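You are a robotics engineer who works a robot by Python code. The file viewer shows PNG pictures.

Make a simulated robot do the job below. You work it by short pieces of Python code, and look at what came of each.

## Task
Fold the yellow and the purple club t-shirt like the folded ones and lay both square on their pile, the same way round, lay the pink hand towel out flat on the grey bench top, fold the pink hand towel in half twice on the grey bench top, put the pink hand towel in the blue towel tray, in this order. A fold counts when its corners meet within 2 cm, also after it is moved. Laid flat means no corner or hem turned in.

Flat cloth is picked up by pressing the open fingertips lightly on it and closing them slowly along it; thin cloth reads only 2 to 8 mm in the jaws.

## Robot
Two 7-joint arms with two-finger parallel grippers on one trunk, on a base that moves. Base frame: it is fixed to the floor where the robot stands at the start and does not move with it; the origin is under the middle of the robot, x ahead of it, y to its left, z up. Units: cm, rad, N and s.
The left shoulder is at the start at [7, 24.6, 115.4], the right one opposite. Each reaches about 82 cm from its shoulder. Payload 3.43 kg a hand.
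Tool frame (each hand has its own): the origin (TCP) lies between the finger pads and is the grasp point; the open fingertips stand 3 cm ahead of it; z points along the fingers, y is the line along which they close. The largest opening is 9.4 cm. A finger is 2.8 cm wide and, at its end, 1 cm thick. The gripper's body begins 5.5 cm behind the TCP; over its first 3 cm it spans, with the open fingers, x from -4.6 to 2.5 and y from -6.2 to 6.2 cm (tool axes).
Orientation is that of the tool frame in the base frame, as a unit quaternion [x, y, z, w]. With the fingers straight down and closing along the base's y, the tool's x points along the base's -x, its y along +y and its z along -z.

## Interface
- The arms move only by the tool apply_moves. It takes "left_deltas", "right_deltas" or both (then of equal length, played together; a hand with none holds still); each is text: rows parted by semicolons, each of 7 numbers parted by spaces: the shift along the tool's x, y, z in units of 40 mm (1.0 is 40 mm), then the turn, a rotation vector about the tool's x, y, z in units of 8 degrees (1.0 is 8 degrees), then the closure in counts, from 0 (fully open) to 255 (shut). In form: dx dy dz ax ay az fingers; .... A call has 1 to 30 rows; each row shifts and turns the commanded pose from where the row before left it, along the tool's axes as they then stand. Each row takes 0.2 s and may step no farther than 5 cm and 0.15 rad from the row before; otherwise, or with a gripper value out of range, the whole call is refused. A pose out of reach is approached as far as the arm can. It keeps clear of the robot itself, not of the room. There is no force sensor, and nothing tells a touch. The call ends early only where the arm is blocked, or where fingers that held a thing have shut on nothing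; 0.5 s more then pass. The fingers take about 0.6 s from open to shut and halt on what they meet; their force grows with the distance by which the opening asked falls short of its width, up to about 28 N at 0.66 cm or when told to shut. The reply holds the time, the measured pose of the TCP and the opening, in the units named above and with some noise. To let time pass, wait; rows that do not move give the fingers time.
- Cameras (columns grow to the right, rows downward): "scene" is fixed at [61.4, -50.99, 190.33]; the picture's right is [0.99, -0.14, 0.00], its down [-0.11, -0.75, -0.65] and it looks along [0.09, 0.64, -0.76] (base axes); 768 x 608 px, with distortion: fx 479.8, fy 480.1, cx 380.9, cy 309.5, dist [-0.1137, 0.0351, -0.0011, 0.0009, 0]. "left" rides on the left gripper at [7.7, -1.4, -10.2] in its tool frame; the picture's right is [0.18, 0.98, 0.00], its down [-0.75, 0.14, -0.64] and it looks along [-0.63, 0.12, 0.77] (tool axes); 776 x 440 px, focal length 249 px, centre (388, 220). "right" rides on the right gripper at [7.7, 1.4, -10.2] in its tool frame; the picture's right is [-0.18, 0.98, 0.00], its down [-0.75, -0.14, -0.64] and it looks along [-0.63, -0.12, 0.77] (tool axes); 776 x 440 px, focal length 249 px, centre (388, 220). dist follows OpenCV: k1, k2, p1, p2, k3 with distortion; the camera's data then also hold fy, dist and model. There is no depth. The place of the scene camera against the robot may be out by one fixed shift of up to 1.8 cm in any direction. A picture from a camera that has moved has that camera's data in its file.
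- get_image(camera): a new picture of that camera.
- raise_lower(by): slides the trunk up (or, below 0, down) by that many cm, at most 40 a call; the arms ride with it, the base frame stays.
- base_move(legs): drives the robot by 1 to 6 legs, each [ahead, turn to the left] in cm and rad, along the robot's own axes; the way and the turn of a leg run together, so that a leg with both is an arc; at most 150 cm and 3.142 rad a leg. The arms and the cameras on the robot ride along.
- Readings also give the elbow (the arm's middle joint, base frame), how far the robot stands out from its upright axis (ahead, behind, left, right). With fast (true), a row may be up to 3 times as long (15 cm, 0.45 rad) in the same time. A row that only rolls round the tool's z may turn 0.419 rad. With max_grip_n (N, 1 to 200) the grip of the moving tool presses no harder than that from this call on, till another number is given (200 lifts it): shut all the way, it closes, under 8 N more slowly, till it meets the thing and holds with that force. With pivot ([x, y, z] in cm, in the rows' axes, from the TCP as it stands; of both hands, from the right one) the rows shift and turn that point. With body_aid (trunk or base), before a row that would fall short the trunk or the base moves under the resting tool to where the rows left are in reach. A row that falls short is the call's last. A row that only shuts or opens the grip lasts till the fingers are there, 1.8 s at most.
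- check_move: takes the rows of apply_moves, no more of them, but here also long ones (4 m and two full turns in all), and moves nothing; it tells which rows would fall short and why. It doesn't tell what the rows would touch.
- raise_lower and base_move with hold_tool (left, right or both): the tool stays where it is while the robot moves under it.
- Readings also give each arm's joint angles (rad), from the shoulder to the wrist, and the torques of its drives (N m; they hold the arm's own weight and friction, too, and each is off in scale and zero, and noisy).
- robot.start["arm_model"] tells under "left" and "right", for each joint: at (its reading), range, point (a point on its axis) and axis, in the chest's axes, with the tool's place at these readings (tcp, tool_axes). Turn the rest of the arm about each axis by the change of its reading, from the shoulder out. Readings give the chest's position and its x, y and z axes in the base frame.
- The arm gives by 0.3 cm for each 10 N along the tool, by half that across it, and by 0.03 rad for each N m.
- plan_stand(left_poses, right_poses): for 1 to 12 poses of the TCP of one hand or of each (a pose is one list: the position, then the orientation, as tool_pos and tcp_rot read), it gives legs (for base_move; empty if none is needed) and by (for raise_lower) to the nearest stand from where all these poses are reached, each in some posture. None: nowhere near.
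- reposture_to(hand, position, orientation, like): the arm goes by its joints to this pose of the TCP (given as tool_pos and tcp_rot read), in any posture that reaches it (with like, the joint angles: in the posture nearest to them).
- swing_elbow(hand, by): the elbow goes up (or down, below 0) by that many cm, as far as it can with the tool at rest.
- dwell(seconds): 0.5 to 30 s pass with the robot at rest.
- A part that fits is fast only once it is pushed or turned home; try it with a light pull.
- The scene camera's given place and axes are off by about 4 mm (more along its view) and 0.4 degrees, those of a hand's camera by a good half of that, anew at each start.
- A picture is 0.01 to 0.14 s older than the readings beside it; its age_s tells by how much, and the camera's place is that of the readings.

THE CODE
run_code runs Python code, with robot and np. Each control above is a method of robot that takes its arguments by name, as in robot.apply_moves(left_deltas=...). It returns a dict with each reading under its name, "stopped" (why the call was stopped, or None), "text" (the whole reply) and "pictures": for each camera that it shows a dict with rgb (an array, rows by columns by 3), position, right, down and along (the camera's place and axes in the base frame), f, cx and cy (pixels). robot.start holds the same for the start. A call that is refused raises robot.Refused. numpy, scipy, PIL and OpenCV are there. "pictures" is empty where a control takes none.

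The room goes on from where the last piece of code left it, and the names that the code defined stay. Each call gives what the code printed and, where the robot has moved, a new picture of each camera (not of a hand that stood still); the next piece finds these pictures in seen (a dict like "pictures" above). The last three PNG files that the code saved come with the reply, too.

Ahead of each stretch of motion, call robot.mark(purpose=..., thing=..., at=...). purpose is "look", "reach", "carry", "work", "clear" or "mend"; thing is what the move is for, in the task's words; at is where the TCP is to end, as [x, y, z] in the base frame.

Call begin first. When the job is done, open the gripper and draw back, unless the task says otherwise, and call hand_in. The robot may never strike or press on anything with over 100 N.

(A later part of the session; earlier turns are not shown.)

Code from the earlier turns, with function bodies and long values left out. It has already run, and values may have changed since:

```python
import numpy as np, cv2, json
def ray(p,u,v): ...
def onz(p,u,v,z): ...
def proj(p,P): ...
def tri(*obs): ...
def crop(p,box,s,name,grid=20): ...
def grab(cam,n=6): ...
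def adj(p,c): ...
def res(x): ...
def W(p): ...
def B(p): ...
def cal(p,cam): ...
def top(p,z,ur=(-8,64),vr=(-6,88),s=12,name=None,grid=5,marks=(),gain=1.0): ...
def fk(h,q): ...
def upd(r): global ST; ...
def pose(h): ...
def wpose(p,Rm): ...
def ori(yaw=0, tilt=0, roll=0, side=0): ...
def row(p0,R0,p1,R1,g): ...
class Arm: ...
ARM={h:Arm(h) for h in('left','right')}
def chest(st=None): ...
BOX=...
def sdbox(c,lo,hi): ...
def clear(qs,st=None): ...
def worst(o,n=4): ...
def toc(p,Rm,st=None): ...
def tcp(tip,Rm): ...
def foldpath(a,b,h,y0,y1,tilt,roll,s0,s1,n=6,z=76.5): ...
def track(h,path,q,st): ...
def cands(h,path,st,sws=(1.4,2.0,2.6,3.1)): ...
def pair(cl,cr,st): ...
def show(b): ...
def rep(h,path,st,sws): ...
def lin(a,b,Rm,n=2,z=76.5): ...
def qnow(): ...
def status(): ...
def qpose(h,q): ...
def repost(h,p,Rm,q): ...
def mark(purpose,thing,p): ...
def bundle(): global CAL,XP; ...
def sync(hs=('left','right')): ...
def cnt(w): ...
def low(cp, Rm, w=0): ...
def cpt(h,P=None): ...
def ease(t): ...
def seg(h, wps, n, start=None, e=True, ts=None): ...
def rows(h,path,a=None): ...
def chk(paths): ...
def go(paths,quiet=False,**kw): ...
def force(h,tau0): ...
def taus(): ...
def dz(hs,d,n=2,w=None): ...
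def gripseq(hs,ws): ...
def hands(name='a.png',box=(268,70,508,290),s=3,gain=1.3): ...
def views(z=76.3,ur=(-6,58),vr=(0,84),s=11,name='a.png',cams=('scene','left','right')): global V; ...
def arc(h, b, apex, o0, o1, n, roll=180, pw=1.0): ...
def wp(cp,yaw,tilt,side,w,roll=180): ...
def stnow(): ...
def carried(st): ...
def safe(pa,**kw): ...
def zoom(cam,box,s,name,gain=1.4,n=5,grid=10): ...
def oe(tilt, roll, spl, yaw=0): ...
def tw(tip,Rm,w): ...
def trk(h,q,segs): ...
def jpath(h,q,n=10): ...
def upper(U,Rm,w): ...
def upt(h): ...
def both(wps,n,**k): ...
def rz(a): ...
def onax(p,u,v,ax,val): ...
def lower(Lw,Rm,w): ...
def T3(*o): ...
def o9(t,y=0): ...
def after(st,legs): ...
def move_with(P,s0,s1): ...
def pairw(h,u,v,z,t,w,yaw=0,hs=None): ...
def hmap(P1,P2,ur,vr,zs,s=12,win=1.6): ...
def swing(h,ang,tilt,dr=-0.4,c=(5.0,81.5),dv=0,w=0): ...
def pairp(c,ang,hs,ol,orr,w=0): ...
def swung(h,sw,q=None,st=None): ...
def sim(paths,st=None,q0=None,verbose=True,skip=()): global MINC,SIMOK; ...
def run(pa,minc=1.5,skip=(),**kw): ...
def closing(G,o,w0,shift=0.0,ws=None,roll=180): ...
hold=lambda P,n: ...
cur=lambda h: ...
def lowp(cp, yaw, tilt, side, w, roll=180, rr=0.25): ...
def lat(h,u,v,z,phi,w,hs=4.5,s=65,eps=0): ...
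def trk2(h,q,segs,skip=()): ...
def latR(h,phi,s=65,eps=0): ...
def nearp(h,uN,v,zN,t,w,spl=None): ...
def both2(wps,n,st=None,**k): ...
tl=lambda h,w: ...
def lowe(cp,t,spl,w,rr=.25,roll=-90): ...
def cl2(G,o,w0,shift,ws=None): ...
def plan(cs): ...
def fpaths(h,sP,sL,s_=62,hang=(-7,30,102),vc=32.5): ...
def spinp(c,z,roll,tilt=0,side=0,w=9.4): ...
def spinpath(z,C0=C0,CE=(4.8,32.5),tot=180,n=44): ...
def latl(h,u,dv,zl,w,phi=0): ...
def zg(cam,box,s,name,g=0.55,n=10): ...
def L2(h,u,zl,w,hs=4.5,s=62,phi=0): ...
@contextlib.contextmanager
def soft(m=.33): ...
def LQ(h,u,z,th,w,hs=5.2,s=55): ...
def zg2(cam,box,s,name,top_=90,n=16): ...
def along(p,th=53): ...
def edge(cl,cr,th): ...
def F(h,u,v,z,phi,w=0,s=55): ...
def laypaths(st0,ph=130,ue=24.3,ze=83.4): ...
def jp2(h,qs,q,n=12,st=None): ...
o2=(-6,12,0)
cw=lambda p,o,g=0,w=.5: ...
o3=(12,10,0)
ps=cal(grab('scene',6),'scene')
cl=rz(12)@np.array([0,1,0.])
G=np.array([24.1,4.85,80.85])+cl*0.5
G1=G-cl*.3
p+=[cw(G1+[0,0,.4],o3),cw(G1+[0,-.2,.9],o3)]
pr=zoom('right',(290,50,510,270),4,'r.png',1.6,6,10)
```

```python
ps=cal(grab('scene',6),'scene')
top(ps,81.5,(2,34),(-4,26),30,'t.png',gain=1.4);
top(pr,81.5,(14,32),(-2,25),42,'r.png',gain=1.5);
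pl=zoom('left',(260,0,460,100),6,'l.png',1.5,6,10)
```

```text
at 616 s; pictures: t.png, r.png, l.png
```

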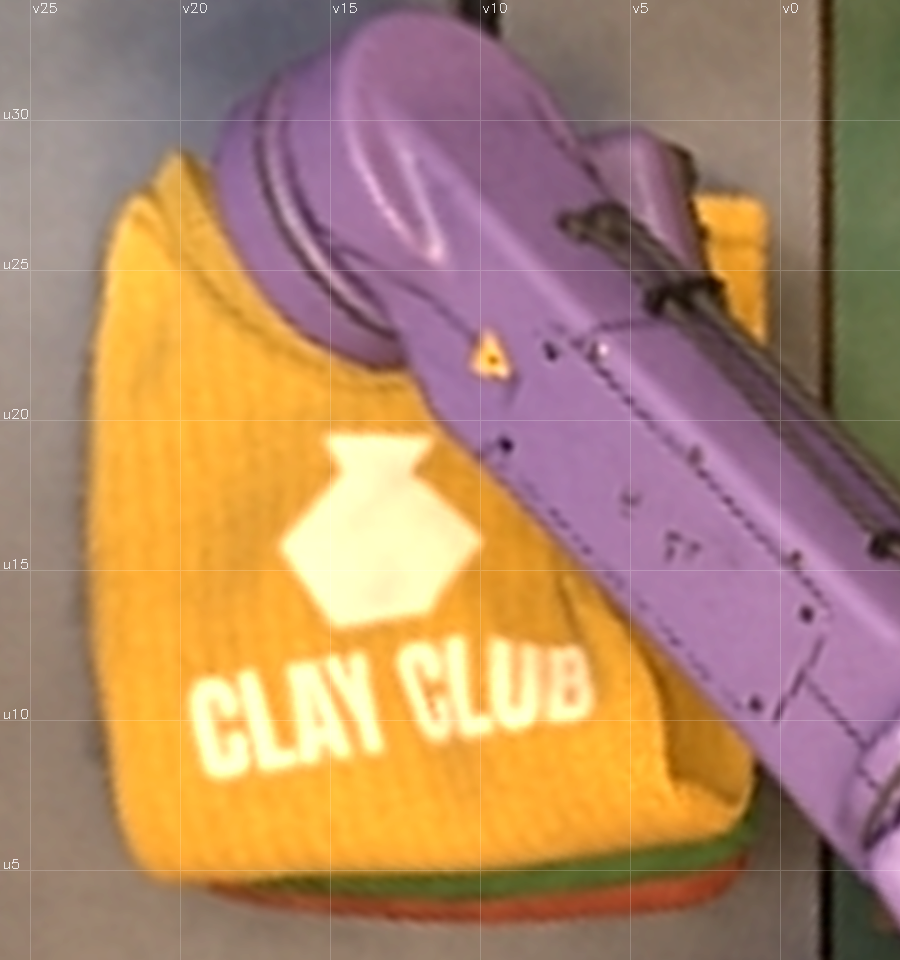

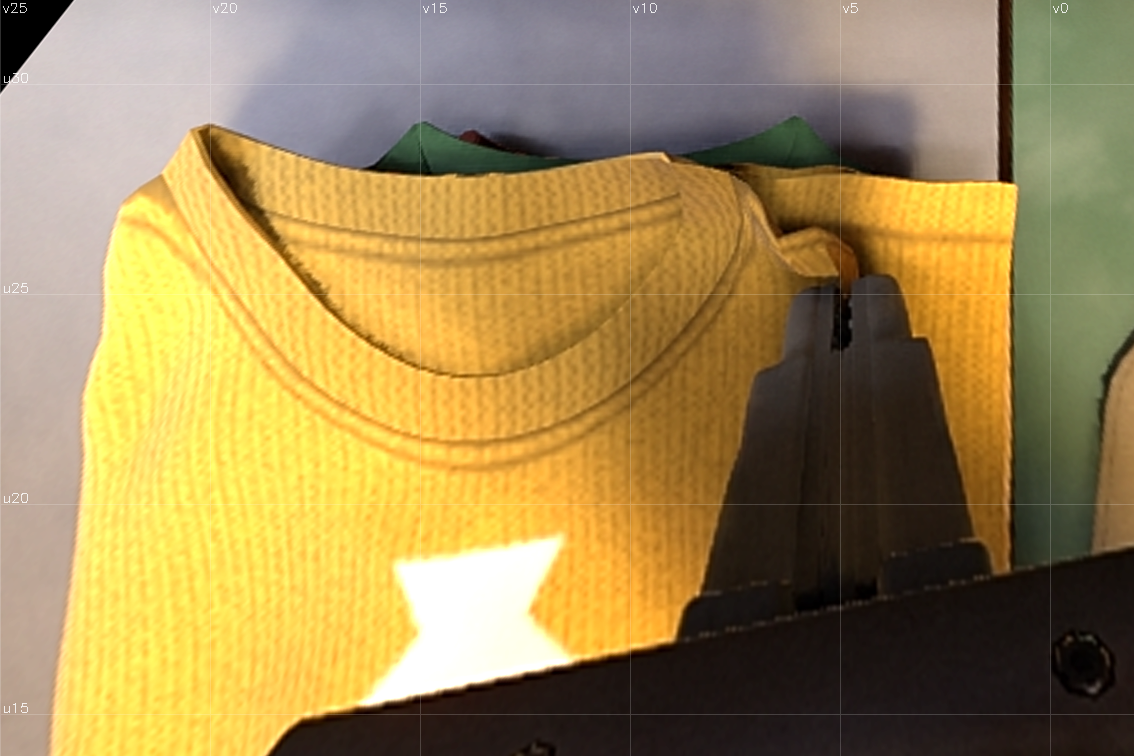

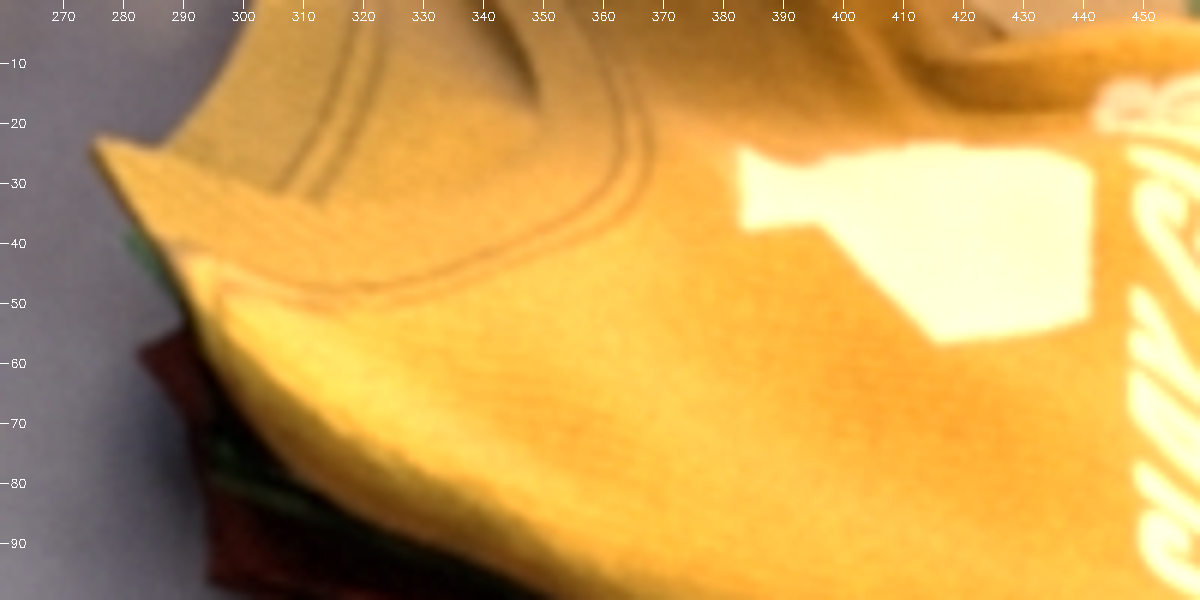

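```python
mark('work','yellow t-shirt shoulder fold',(23.3,2.3,85))
o4=(5,10,0)
run({'right':seg('right',[cw((23.9,3.6,82.4),(9,10,0)),cw((23.6,2.3,82.0),o4)],7)},skip=('pile',))
ps=cal(grab('scene',6),'scene'); pr=cal(grab('right',5),'right')
top(ps,81.5,(2,34),(-4,26),30,'t.png',gain=1.4);
top(pr,81.5,(14,32),(-2,25),42,'r.png',gain=1.5);
pl=zoom('left',(260,0,500,150),5,'l.png',1.5,6,10)
```

```text
sim 7 err {'right': 0} lim {'right': (0.66, 4)} step {'right': [0.5, 0.024]} dq {'right': 0.02} 
    [('r:shelf', 3.9, 'wrist@1'), ('r:tray', 5.4, 'wrist@2'), ('l:shelf', 7.1, 'fa3@0'), ('l:bench', 11.2, 'body-@0'), ('l:handle', 13.4, 'sh@0')] 
    {'right': [1.55, 1.12, 1.48, 1.85, 0.95, 1.59, 0.2]}
err {'right': ([0.04, 0.0, 0.01], 0.01)}
t 617.8 stopped None chest [-29.4  31.  108. ] 0.5
  left tip [19.01 34.98 87.  ] z [-0.13 -0.88 -0.46] grip 2.95 q [ 2.23  0.18  0.18  1.7   1.34 -1.26  1.34] sw 2.89 elb [  2.  60. 123.]
  right tip [23.63  2.33 82.21] z [ 0.17  0.02 -0.99] grip 0.24 q [1.55 1.12 1.48 1.85 0.96 1.58 0.2 ] sw 1.59 elb [ -7. -18. 107.]
   [('r:shelf', 4.4, 'wrist'), ('r:tray', 5.9, 'wrist'), ('l:shelf', 7.1, 'fa3'), ('r:pile', 9.7, 'body-'), ('l:bench', 11.2, 'body-')]
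at 621 s; pictures: scene, right, t.png, r.png, l.png
```

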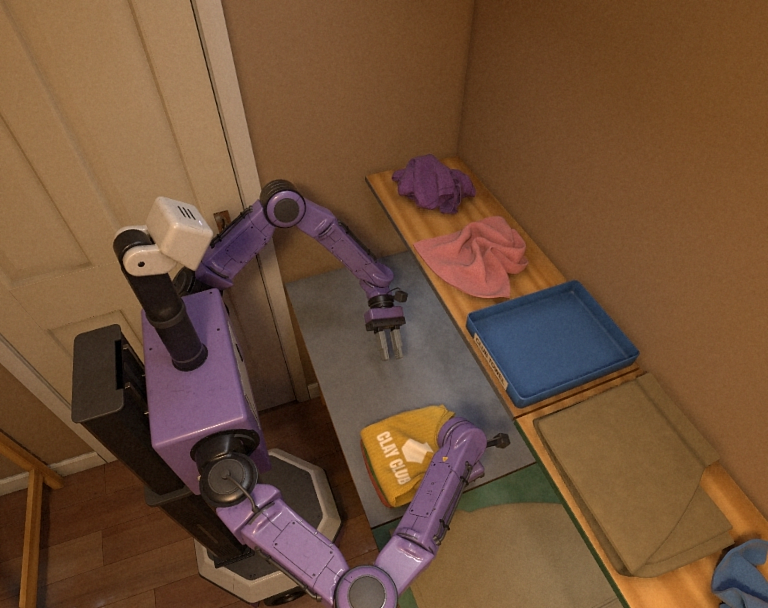

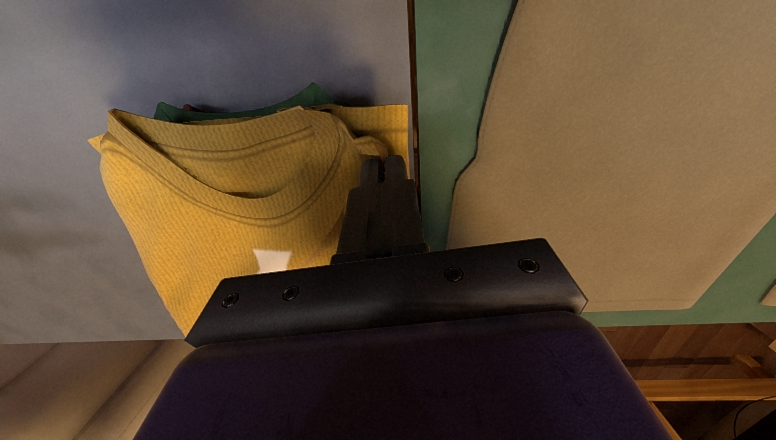

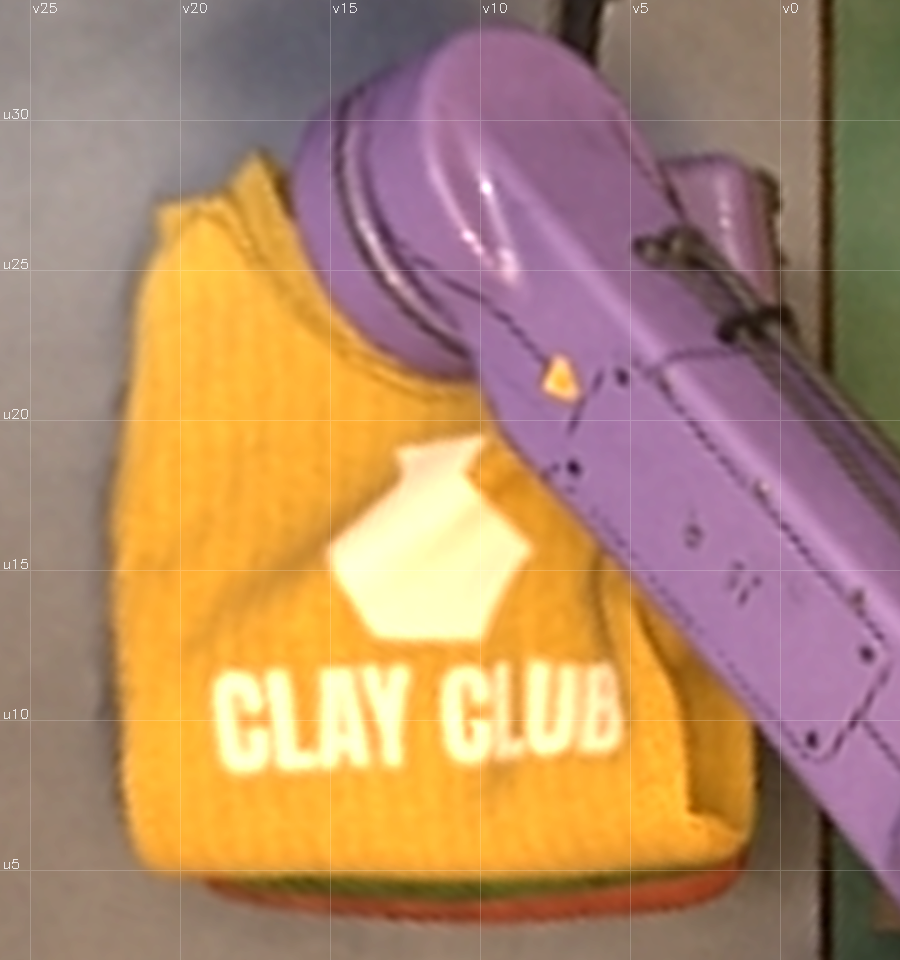

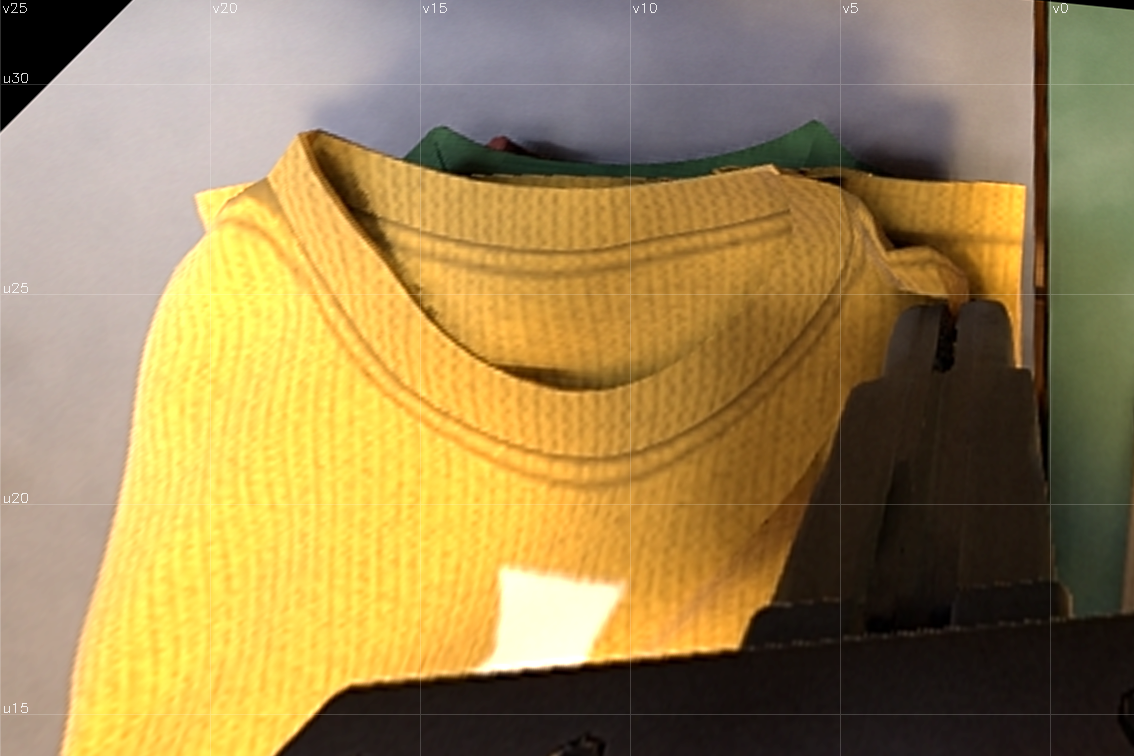

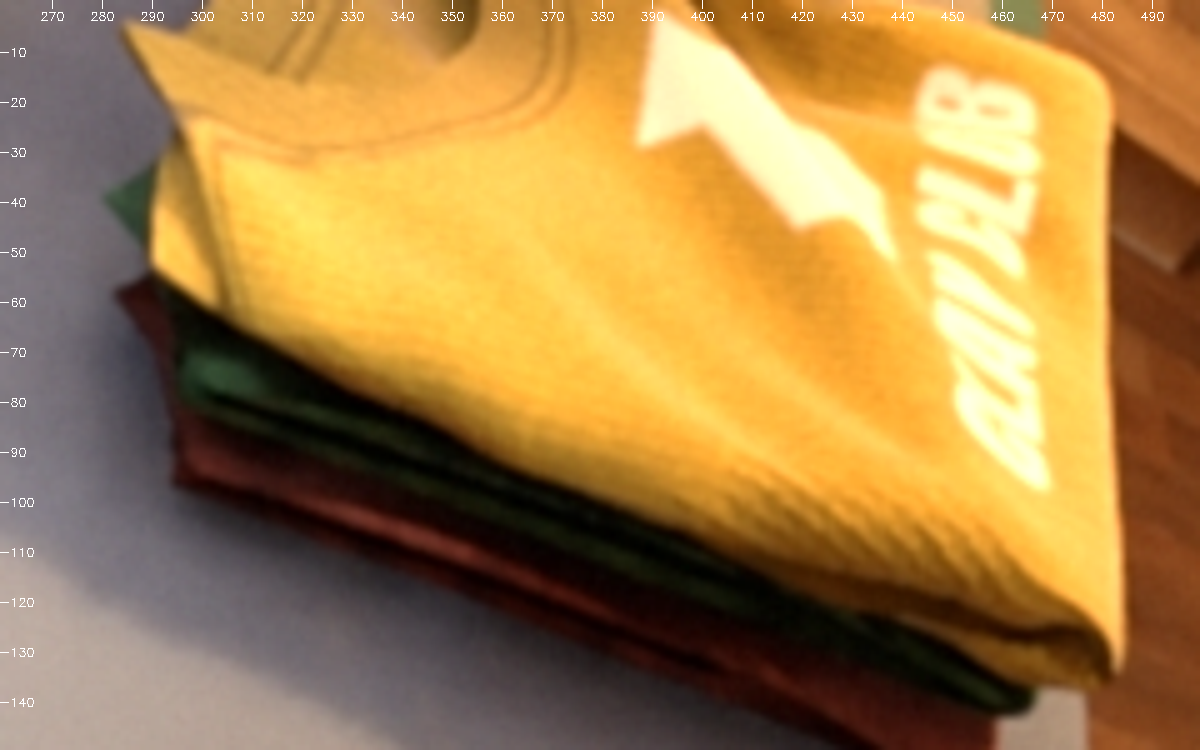

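```python
P1=(24.0,1.65,81.5)
p=seg('right',[cw(P1,o4)],3)+[cw(P1,o4,1.3),cw(np.add(P1,(0,0,.3)),o4,2.2),cw(np.add(P1,(0,0,.8)),o4,2.4)]
p+=seg('right',[lowp((23.5,1.5,84.5),5,14,0,2.4),lowp((19,0,88),0,24,0,2.4)],8,start=p[-1])
mark('clear','yellow t-shirt',p[-1][0])
run({'right':p},skip=('pile',))
ps=cal(grab('scene',6),'scene'); pr=cal(grab('right',5),'right')
top(ps,81.3,(2,34),(-4,26),30,'t.png',gain=1.4);
top(pr,81.3,(8,32),(-2,25),42,'r.png',gain=1.5);
```

```text
sim 14 err {'right': 0.01} lim {'right': (0.28, 4)} step {'right': [1.4, 0.044]} dq {'right': 0.07} 
    [('r:shelf', 4.0, 'wrist@5'), ('r:tray', 5.4, 'wrist@5'), ('l:shelf', 7.1, 'fa3@0'), ('l:bench', 11.2, 'body-@0'), ('r:bench', 13.2, 'body+@2')] 
    {'right': [1.62, 1.44, 1.54, 2.23, 0.83, 1.54, 0.39]}
err {'right': ([-0.0, -0.03, 0.02], 0.006)}
t 624.6 stopped None chest [-29.5  31.  107.9] 0.5
  left tip [18.99 34.98 87.01] z [-0.13 -0.88 -0.46] grip 2.95 q [ 2.24  0.18  0.18  1.7   1.34 -1.26  1.34] sw 2.89 elb [  2.  60. 123.]
  right tip [ 1.900e+01 -2.000e-02  8.851e+01] z [ 0.41  0.   -0.91] grip 2.24 q [1.62 1.45 1.55 2.23 0.83 1.54 0.39] sw 1.51 elb [-15. -22. 108.]
   [('r:shelf', 6.9, 'cam'), ('l:shelf', 7.1, 'fa3'), ('r:tray', 8.8, 'cam'), ('l:bench', 11.3, 'body-'), ('l:handle', 13.4, 'sh')]
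at 625 s; pictures: scene, right, t.png, r.png
```

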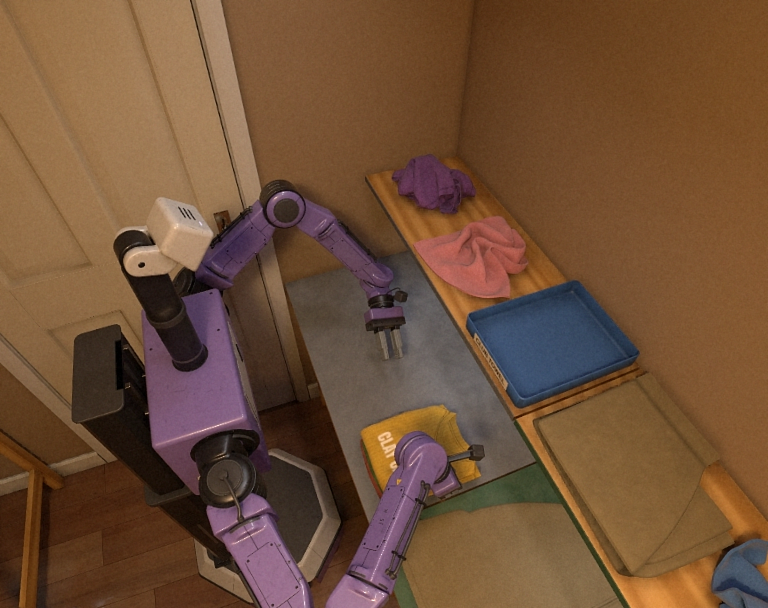

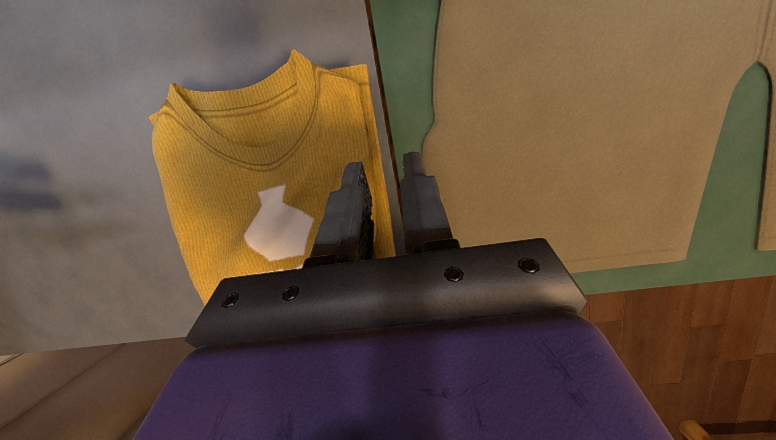

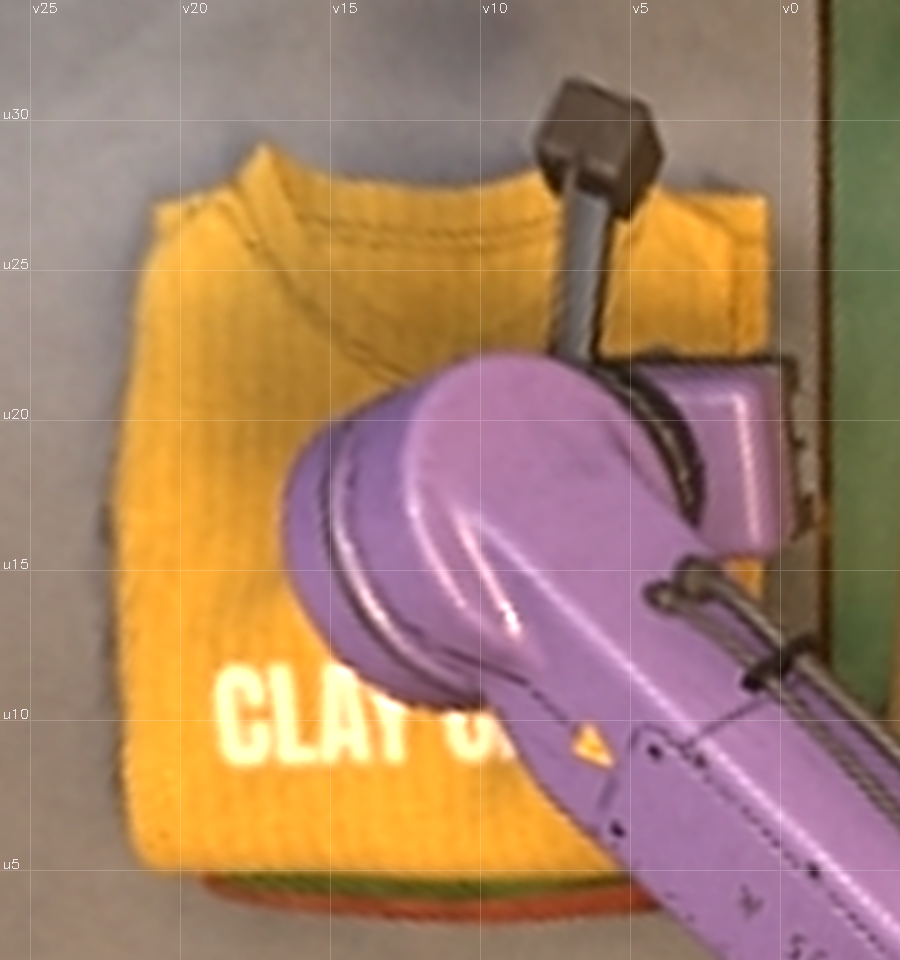

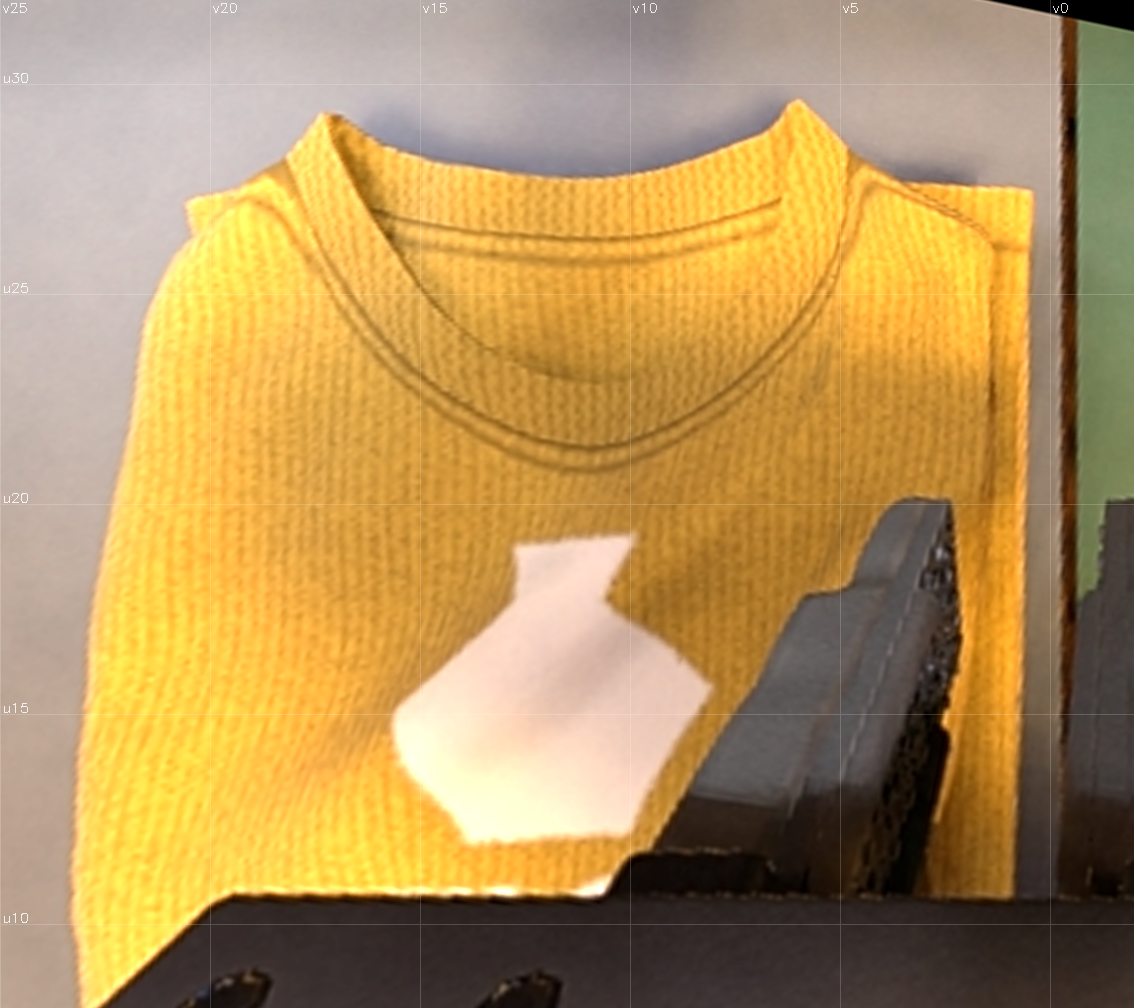

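```python
BOX['pile']=([4,0.5,70],[29.5,22,82.5])
ps=zoom('scene',(380,140,490,225),11,'s.png',2.0,16,10)
import linecache
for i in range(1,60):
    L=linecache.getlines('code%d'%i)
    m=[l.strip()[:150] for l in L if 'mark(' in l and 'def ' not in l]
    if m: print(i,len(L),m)
```

```text
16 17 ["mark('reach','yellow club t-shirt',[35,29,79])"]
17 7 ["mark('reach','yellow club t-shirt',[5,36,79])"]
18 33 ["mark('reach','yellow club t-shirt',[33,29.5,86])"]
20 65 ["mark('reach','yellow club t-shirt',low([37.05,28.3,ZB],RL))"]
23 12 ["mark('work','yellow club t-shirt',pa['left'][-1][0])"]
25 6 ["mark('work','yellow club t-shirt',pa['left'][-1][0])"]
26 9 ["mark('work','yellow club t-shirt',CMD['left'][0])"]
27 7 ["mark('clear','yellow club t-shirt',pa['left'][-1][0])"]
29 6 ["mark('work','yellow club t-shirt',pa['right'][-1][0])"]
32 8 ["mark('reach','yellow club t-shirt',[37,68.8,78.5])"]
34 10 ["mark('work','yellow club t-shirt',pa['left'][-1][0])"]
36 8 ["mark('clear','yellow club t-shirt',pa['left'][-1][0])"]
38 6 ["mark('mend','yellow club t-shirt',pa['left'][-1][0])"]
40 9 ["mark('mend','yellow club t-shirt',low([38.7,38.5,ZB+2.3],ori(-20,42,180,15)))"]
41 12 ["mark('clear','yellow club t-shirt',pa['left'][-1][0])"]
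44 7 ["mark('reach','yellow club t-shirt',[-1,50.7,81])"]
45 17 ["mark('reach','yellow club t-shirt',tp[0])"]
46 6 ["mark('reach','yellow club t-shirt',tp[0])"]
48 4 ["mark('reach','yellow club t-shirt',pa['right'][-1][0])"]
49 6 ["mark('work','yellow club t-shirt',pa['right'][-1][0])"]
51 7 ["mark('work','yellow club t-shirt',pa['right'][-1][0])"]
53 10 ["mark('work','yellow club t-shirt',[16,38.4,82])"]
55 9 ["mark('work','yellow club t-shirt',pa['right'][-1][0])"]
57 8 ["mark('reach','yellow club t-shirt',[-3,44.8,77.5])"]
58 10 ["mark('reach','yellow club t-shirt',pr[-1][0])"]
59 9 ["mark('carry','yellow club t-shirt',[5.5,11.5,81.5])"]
at 625 s; pictures: s.png
```

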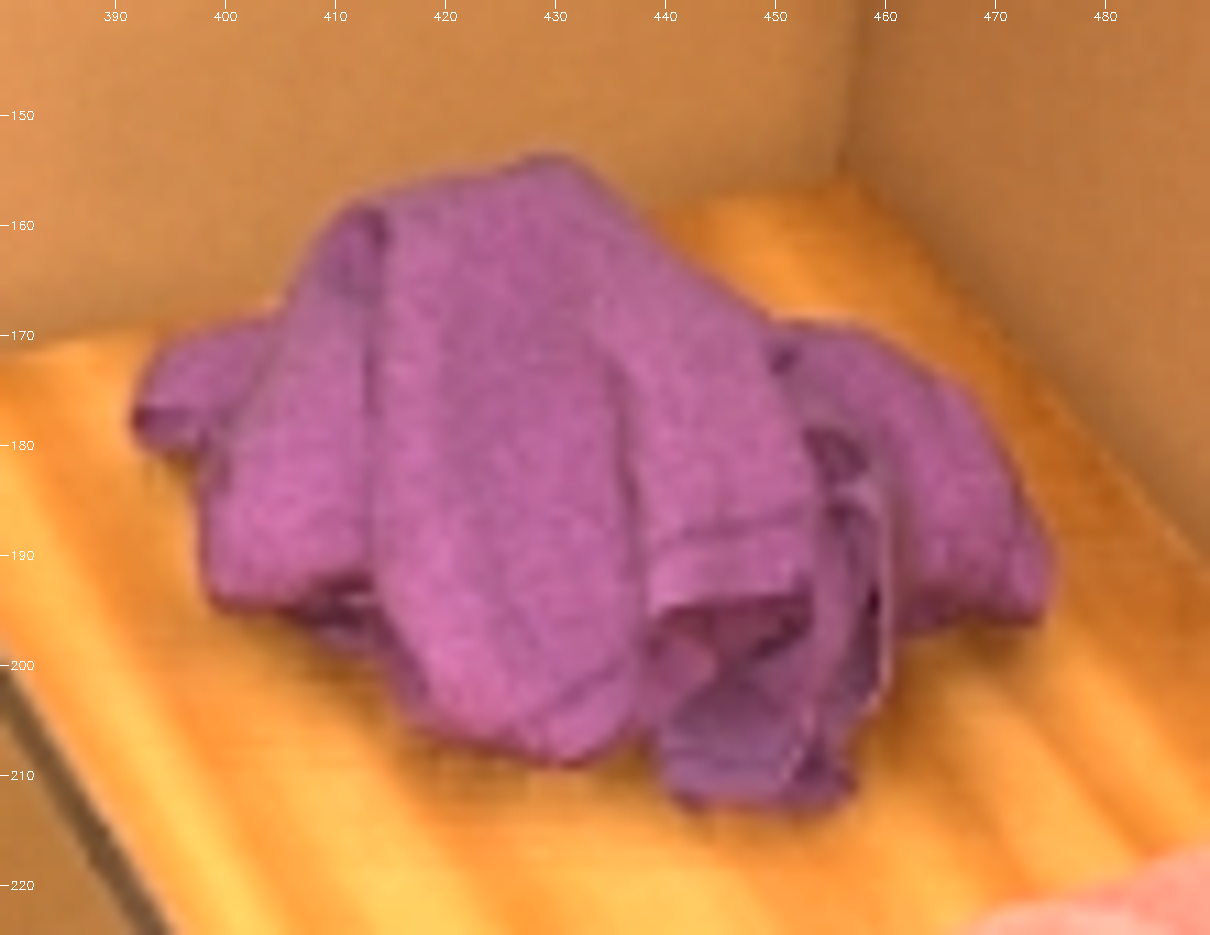

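```python
BOX['purple']=([35,57,109],[56,80,119]); BOX['towel']=([30,26,109],[56,52,115])
print(B(ps['position']))
s0=stnow(); print(s0)
for z in (108,112,116,120,124):
    print(z,worst(clear(qnow(),(*s0[:3],z)),3))
s1=(*s0[:3],124)
for tip,o in [((34,60,127),(12,45,180,0)),((36,58,126),(25,40,180,0)),((32,62,124),(5,55,180,0))]:
    P=tw(tip,ori(*o),5)
    for sw in (0.5,1.0,1.5,2.0,2.8):
        for q in ARM['left'].sols(*toc(P[0],P[1],s1),sw)[:2]:
            print(tip,sw,q.round(2),round(ARM['left'].margin(q),2),worst(clear({'left':q},s1),2))
```

```text
[ -8.41681589 -29.64355399 189.50486642]
(np.float64(-29.451351035198705), np.float64(30.977669569809997), np.float64(0.4750116020822722), np.float64(107.86))
108 [('r:shelf', 6.9, 'cam'), ('l:shelf', 7.0, 'fa3'), ('r:tray', 8.7, 'cam')]
112 [('l:shelf', 4.1, 'wrist'), ('l:towel', 6.0, 'cam'), ('r:shelf', 6.1, 'cam')]
116 [('l:shelf', 2.0, 'wrist'), ('l:towel', 3.8, 'wrist'), ('r:shelf', 6.3, 'cam')]
120 [('l:shelf', 1.7, 'wrist'), ('l:towel', 3.0, 'wrist'), ('r:tray', 7.5, 'cam')]
124 [('l:shelf', 2.5, 'wrist'), ('l:towel', 3.0, 'wrist'), ('l:purple', 7.9, 'wrist')]
(34, 60, 127) 1.0 [ 1.36  0.76  2.39  1.72 -1.56 -2.18 -1.62] 0.17 [('l:frame', -0.1, 'elbow'), ('l:wall', 1.7, 'elbow')]
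(34, 60, 127) 1.0 [ 1.36  0.76  2.39  1.72  0.05  2.18 -0.01] 0.17 [('l:frame', -0.1, 'elbow'), ('l:wall', 1.7, 'elbow')]
(34, 60, 127) 1.5 [ 1.91  0.95  1.67  1.72 -1.42 -1.75 -1.65] 0.8 [('l:frame', -3.4, 'elbow'), ('l:wall', -1.5, 'elbow')]
(34, 60, 127) 1.5 [1.91 0.95 1.67 1.72 0.64 1.75 0.41] 0.8 [('l:frame', -3.4, 'elbow'), ('l:wall', -1.5, 'elbow')]
(34, 60, 127) 2.0 [2.53 0.83 0.88 1.72 1.15 1.31 0.66] 0.44 [('l:frame', -1.3, 'elbow'), ('l:wall', 0.6, 'elbow')]
(34, 60, 127) 2.0 [ 2.53  0.83  0.88  1.72 -1.26 -1.31 -1.75] 0.44 [('l:frame', -1.3, 'elbow'), ('l:wall', 0.6, 'elbow')]
(34, 60, 127) 2.8 [2.9  0.27 0.19 1.72 2.08 0.68 0.62] 0.07 [('l:purple', 11.3, 'f+'), ('l:frame', 11.4, 'elbow')]
(34, 60, 127) 2.8 [ 2.9   0.27  0.19  1.72 -0.71 -0.68 -2.17] 0.07 [('l:purple', 11.3, 'f+'), ('l:frame', 11.4, 'elbow')]
(36, 58, 126) 1.0 [ 1.43  0.56  2.34  1.5  -1.54 -2.44 -1.3 ] 0.22 [('l:frame', 5.9, 'elbow'), ('l:wall', 6.8, 'elbow')]
(36, 58, 126) 1.0 [ 1.43  0.56  2.34  1.5  -0.28  2.44 -0.04] 0.22 [('l:frame', 5.9, 'elbow'), ('l:wall', 6.8, 'elbow')]
(36, 58, 126) 1.5 [ 1.83  0.72  1.75  1.5  -1.37 -2.03 -1.35] 0.81 [('l:frame', 1.6, 'elbow'), ('l:wall', 3.3, 'elbow')]
(36, 58, 126) 1.5 [1.83 0.72 1.75 1.5  0.41 2.04 0.43] 0.81 [('l:frame', 1.6, 'elbow'), ('l:wall', 3.3, 'elbow')]
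(36, 58, 126) 2.0 [2.3  0.67 1.1  1.5  0.99 1.62 0.71] 0.67 [('l:frame', 2.5, 'elbow'), ('l:wall', 4.4, 'elbow')]
(36, 58, 126) 2.0 [ 2.3   0.67  1.1   1.5  -1.19 -1.62 -1.46] 0.67 [('l:frame', 2.5, 'elbow'), ('l:wall', 4.4, 'elbow')]
(36, 58, 126) 2.8 [2.72 0.23 0.35 1.5  1.9  1.01 0.79] 0.25 [('l:purple', 10.3, 'f+'), ('l:frame', 12.7, 'elbow')]
(36, 58, 126) 2.8 [ 2.72  0.23  0.35  1.5  -0.71 -1.01 -1.81] 0.25 [('l:purple', 10.3, 'f+'), ('l:frame', 12.7, 'elbow')]
(32, 62, 124) 1.0 [ 1.05  0.98  2.57  1.99 -1.78 -1.81 -1.86] 0.0 [('l:frame', -4.8, 'elbow'), ('l:wall', -2.9, 'elbow')]
(32, 62, 124) 1.0 [1.05 0.98 2.57 1.99 0.23 1.81 0.15] 0.0 [('l:frame', -4.8, 'elbow'), ('l:wall', -2.9, 'elbow')]
(32, 62, 124) 1.5 [ 1.93  1.21  1.54  1.99 -1.68 -1.4  -1.79] 0.52 [('l:frame', -6.7, 'elbow'), ('l:wall', -5.7, 'elbow')]
(32, 62, 124) 1.5 [1.93 1.21 1.54 1.99 0.66 1.4  0.56] 0.52 [('l:frame', -6.7, 'elbow'), ('l:wall', -5.7, 'elbow')]
(32, 62, 124) 2.0 [2.77 0.96 0.55 1.99 1.02 0.96 0.88] 0.2 [('l:frame', -2.8, 'elbow'), ('l:wall', -2.5, 'elbow')]
(32, 62, 124) 2.0 [ 2.77  0.96  0.55  1.99 -1.61 -0.96 -1.75] 0.2 [('l:frame', -2.8, 'elbow'), ('l:wall', -2.5, 'elbow')]
at 625 s; pictures: none, as the robot has not moved
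```

```python
for tip,o in [((20,54,111),(10,55,180,0)),((22,55,112),(12,50,180,0)),((18,52,110),(12,50,180,0))]:
    P=tw(tip,ori(*o),5)
    for sw in (2.4,2.7):
        for q in ARM['left'].sols(*toc(P[0],P[1]),sw):
            if q[5]>0:
                print(tip,sw,q.round(2),round(ARM['left'].margin(q),2),worst(clear({'left':q}),2),worst(clear({'left':q},s1),2)); jpath('left',q)
```

```text
(18, 52, 110) 2.4 [2.97 0.85 0.76 2.34 1.12 1.43 1.09] 0.0 [('l:wall', 0.1, 'elbow'), ('l:frame', 1.3, 'elbow')] [('l:wall', 0.1, 'elbow'), ('l:frame', 1.3, 'elbow')]
jpath [('l:wall', 0.1, 'elbow@1.0'), ('l:shelf', 0.2, 'cam@0.4'), ('l:frame', 0.9, 'elbow@0.9'), ('l:towel', 1.2, 'cam@0.4')] [[26.0, 36.0, 92.0], [29.0, 40.0, 98.0], [26.0, 45.0, 105.0]]
at 625 s; pictures: none, as the robot has not moved
```

```python
Pl=cur('left'); P1=(Pl[0]+[-7,1,3],Pl[1],4.5)
pa={'left':seg('left',[P1],6)}
q1=sim(pa)
for z in (112,116,120,124): print(z,worst(clear(q1,(*s0[:3],z)),2))
for tip,o in [((30,56,126),(15,50,180,0)),((28,55,125),(15,55,180,0)),((33,58,128),(15,40,180,0))]:
    P=tw(tip,ori(*o),5)
    for sw in (2.4,2.7):
        for q in ARM['left'].sols(*toc(P[0],P[1],s1),sw):
            if q[5]>0:
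                print(tip,sw,q.round(2),round(ARM['left'].margin(q),2),worst(clear({'left':q},s1),2)); jp2('left',q1,q,12,s1)
```

```text
sim 6 err {'left': 0.01} lim {'left': (0.49, 4)} step {'left': [1.7, 0]} dq {'left': 0.07} 
    [('r:shelf', 6.9, 'cam@0'), ('l:shelf', 7.5, 'wrist@0'), ('r:tray', 8.8, 'cam@0'), ('l:towel', 9.5, 'cam@0'), ('l:bench', 11.4, 'body-@0')] 
    {'left': [2.45, 0.23, 0.13, 2.02, 1.35, -1.2, 1.22]}
112 [('r:shelf', 6.1, 'cam'), ('r:tray', 7.5, 'cam')]
116 [('r:shelf', 6.3, 'cam'), ('r:tray', 7.4, 'cam')]
120 [('r:tray', 7.5, 'cam'), ('r:shelf', 8.0, 'cam')]
124 [('r:tray', 8.8, 'cam'), ('l:shelf', 9.6, 'body-')]
(30, 56, 126) 2.4 [2.81 0.64 0.59 1.95 1.22 1.12 1.06] 0.16 [('l:frame', 2.7, 'elbow'), ('l:wall', 4.5, 'elbow')]
  jp [('l:towel', 1.3, 'f-@0.5'), ('l:frame', 2.7, 'elbow@1.0'), ('l:shelf', 3.4, 'f-@0.3'), ('l:wall', 4.5, 'elbow@1.0')] [[22.0, 37.0, 92.0], [30.0, 42.0, 98.0], [33.0, 49.0, 104.0]]
(30, 56, 126) 2.7 [2.95 0.4  0.38 1.95 1.51 0.84 1.13] 0.02 [('l:frame', 8.7, 'elbow'), ('l:wall', 10.0, 'elbow')]
  jp [('l:towel', 1.5, 'f-@0.4'), ('l:shelf', 3.8, 'f-@0.3'), ('l:purple', 7.1, 'f-@0.7'), ('l:frame', 8.7, 'elbow@1.0')] [[23.0, 38.0, 93.0], [30.0, 43.0, 98.0], [33.0, 50.0, 104.0]]
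(28, 55, 125) 2.4 [2.83 0.68 0.6  2.1  1.01 1.17 1.24] 0.14 [('l:frame', 1.9, 'elbow'), ('l:wall', 3.5, 'elbow')]
  jp [('l:frame', 1.9, 'elbow@1.0'), ('l:towel', 2.7, 'f-@0.5'), ('l:wall', 3.5, 'elbow@1.0'), ('l:shelf', 4.2, 'f-@0.4')] [[21.0, 37.0, 91.0], [27.0, 41.0, 96.0], [30.0, 48.0, 102.0]]
(33, 58, 128) 2.4 [2.74 0.55 0.58 1.64 1.58 1.17 0.67] 0.22 [('l:frame', 4.7, 'elbow'), ('l:wall', 6.6, 'elbow')]
  jp [('l:towel', -0.9, 'f-@0.3'), ('l:shelf', 2.4, 'f-@0.2'), ('l:frame', 4.7, 'elbow@1.0'), ('l:purple', 5.3, 'f-@0.6')] [[26.0, 38.0, 94.0], [36.0, 44.0, 101.0], [38.0, 52.0, 107.0]]
(33, 58, 128) 2.7 [2.86 0.34 0.34 1.64 1.94 0.95 0.62] 0.11 [('l:frame', 9.8, 'elbow'), ('l:wall', 11.6, 'elbow')]
  jp [('l:towel', -0.9, 'f-@0.3'), ('l:shelf', 2.5, 'f-@0.2'), ('l:purple', 4.1, 'f-@0.6'), ('l:frame', 9.8, 'elbow@1.0')] [[27.0, 39.0, 94.0], [36.0, 46.0, 101.0], [38.0, 54.0, 107.0]]
at 625 s; pictures: none, as the robot has not moved
```

```python
for d in ([-6,4,12],[-4,6,16]):
    P1=(Pl[0]+d,Pl[1],4.5); pa={'left':seg('left',[(Pl[0]+np.array(d)*[.7,.4,.4],Pl[1],4),P1],8)}
    with soft(): q1=sim(pa)
    for z in (112,118,124): print(z,worst(clear(q1,(*s0[:3],z)),2))
    for tip,o in [((33,58,128),(15,45,180,0)),((34,58,127),(18,50,180,0))]:
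        P=tw(tip,ori(*o),5)
        for sw in (2.5,):
            for q in ARM['left'].sols(*toc(P[0],P[1],s1),sw):
                if q[5]>0:
                    print(tip,sw,q.round(2),round(ARM['left'].margin(q),2),worst(clear({'left':q},s1),2)); jp2('left',q1,q,12,s1)
```

```text
sim 8 err {'left': 0} lim {'left': (0.27, 1)} step {'left': [2.3, 0]} dq {'left': 0.08} 
    [('r:shelf', 6.9, 'cam@0'), ('l:shelf', 7.2, 'wrist@3'), ('r:tray', 8.8, 'cam@0'), ('l:towel', 9.1, 'cam@3'), ('l:frame', 10.7, 'elbow@7')] 
    {'left': [2.7, 0.28, 0.07, 2.01, 1.28, -1.37, 1.52]}
112 [('r:shelf', 6.1, 'cam'), ('r:tray', 7.5, 'cam')]
118 [('r:shelf', 7.0, 'cam'), ('r:tray', 7.4, 'cam')]
124 [('r:tray', 8.8, 'cam'), ('l:towel', 10.1, 'body-')]
(33, 58, 128) 2.5 [2.82 0.5  0.48 1.73 1.58 1.02 0.81] 0.15 [('l:frame', 5.7, 'elbow'), ('l:wall', 7.6, 'elbow')]
  jp [('l:towel', 5.7, 'f-@0.2'), ('l:frame', 5.7, 'elbow@1.0'), ('l:wall', 7.6, 'elbow@1.0'), ('l:purple', 8.6, 'f-@0.6')] [[26.0, 39.0, 103.0], [35.0, 45.0, 107.0], [37.0, 52.0, 111.0]]
(34, 58, 127) 2.5 [2.77 0.51 0.51 1.77 1.37 1.02 1.02] 0.19 [('l:frame', 5.6, 'elbow'), ('l:wall', 7.5, 'elbow')]
  jp [('l:towel', 5.1, 'f-@0.3'), ('l:frame', 5.6, 'elbow@1.0'), ('l:wall', 7.5, 'elbow@1.0'), ('l:purple', 7.6, 'f-@0.7')] [[25.0, 39.0, 101.0], [34.0, 44.0, 105.0], [37.0, 51.0, 109.0]]
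sim 8 err {'left': 0} lim {'left': (0.22, 1)} step {'left': [2.9, 0]} dq {'left': 0.09} 
    [('l:shelf', 5.1, 'wrist@3'), ('r:shelf', 6.9, 'cam@0'), ('l:towel', 7.1, 'cam@3'), ('r:tray', 8.8, 'cam@0'), ('l:frame', 9.9, 'elbow@7')] 
    {'left': [2.74, 0.31, 0.05, 1.91, 1.25, -1.48, 1.69]}
112 [('r:shelf', 6.1, 'cam'), ('l:shelf', 6.7, 'body-')]
118 [('r:shelf', 7.0, 'cam'), ('r:tray', 7.4, 'cam')]
124 [('r:tray', 8.8, 'cam'), ('l:frame', 9.9, 'elbow')]
(33, 58, 128) 2.5 [2.82 0.5  0.48 1.73 1.58 1.02 0.81] 0.15 [('l:frame', 5.7, 'elbow'), ('l:wall', 7.6, 'elbow')]
  jp [('l:frame', 5.7, 'elbow@1.0'), ('l:wall', 7.6, 'elbow@1.0'), ('l:towel', 8.5, 'f-@0.2'), ('l:purple', 9.8, 'body-@0.4')] [[28.0, 40.0, 107.0], [36.0, 45.0, 111.0], [38.0, 53.0, 113.0]]
(34, 58, 127) 2.5 [2.77 0.51 0.51 1.77 1.37 1.02 1.02] 0.19 [('l:frame', 5.6, 'elbow'), ('l:wall', 7.5, 'elbow')]
  jp [('l:frame', 5.6, 'elbow@1.0'), ('l:wall', 7.5, 'elbow@1.0'), ('l:towel', 7.8, 'f-@0.2'), ('l:purple', 9.1, 'f-@0.7')] [[27.0, 40.0, 106.0], [35.0, 44.0, 109.0], [38.0, 52.0, 111.0]]
at 625 s; pictures: none, as the robot has not moved
```

```python
d=[-5,6,15]; P1=(Pl[0]+d,Pl[1],5); pa={'left':seg('left',[(Pl[0]+np.array(d)*[.8,.4,.4],Pl[1],4),P1],8)}
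P=tw((33,58,128),ori(15,45,180,0),5)
mark('reach','purple club t-shirt',P[0])
if run(pa,quiet=True):
    upd(robot.raise_lower(by=16)); sync()
    q=[q for q in ARM['left'].sols(*toc(P[0],P[1]),2.5) if q[5]>0][0]
    if jpath('left',q)>3:
        repost('left',P[0],P[1],q); sync()
status()
pl=zoom('left',(188,0,588,260),3,'l.png',1.8,6,20)
```

```text
sim 8 err {'left': 0} lim {'left': (0.21, 1)} step {'left': [2.7, 0]} dq {'left': 0.09} 
    [('l:shelf', 6.3, 'wrist@4'), ('r:shelf', 6.9, 'cam@0'), ('l:towel', 8.4, 'cam@3'), ('r:tray', 8.8, 'cam@0'), ('l:frame', 9.9, 'elbow@7')] 
    {'left': [2.75, 0.3, 0.04, 1.95, 1.25, -1.46, 1.64]}
jpath [('l:frame', 5.7, 'elbow@1.0'), ('l:wall', 7.6, 'elbow@1.0'), ('l:towel', 7.7, 'f-@0.2'), ('l:purple', 9.4, 'body-@0.4')] [[27.0, 40.0, 122.0], [35.0, 45.0, 126.0], [37.0, 53.0, 128.0]]
t 632.6 stopped None chest [-29.4  31.  124. ] 0.5
  left tip [ 33.    57.97 128.03] z [ 0.68  0.18 -0.71] grip 5.05 q [2.81 0.52 0.51 1.73 1.55 1.04 0.82] sw 2.47 elb [-12.  69. 148.]
  right tip [ 1.9040e+01 -4.0000e-02  1.0449e+02] z [ 0.41  0.   -0.91] grip 2.24 q [1.58 1.44 1.58 2.23 0.83 1.54 0.39] sw 1.5 elb [-15. -22. 124.]
   [('l:frame', 5.2, 'elbow'), ('l:wall', 7.1, 'elbow'), ('r:tray', 8.6, 'cam'), ('r:shelf', 10.6, 'cam'), ('l:purple', 12.8, 'f+')]
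at 633 s; pictures: scene, right, left, l.png
```

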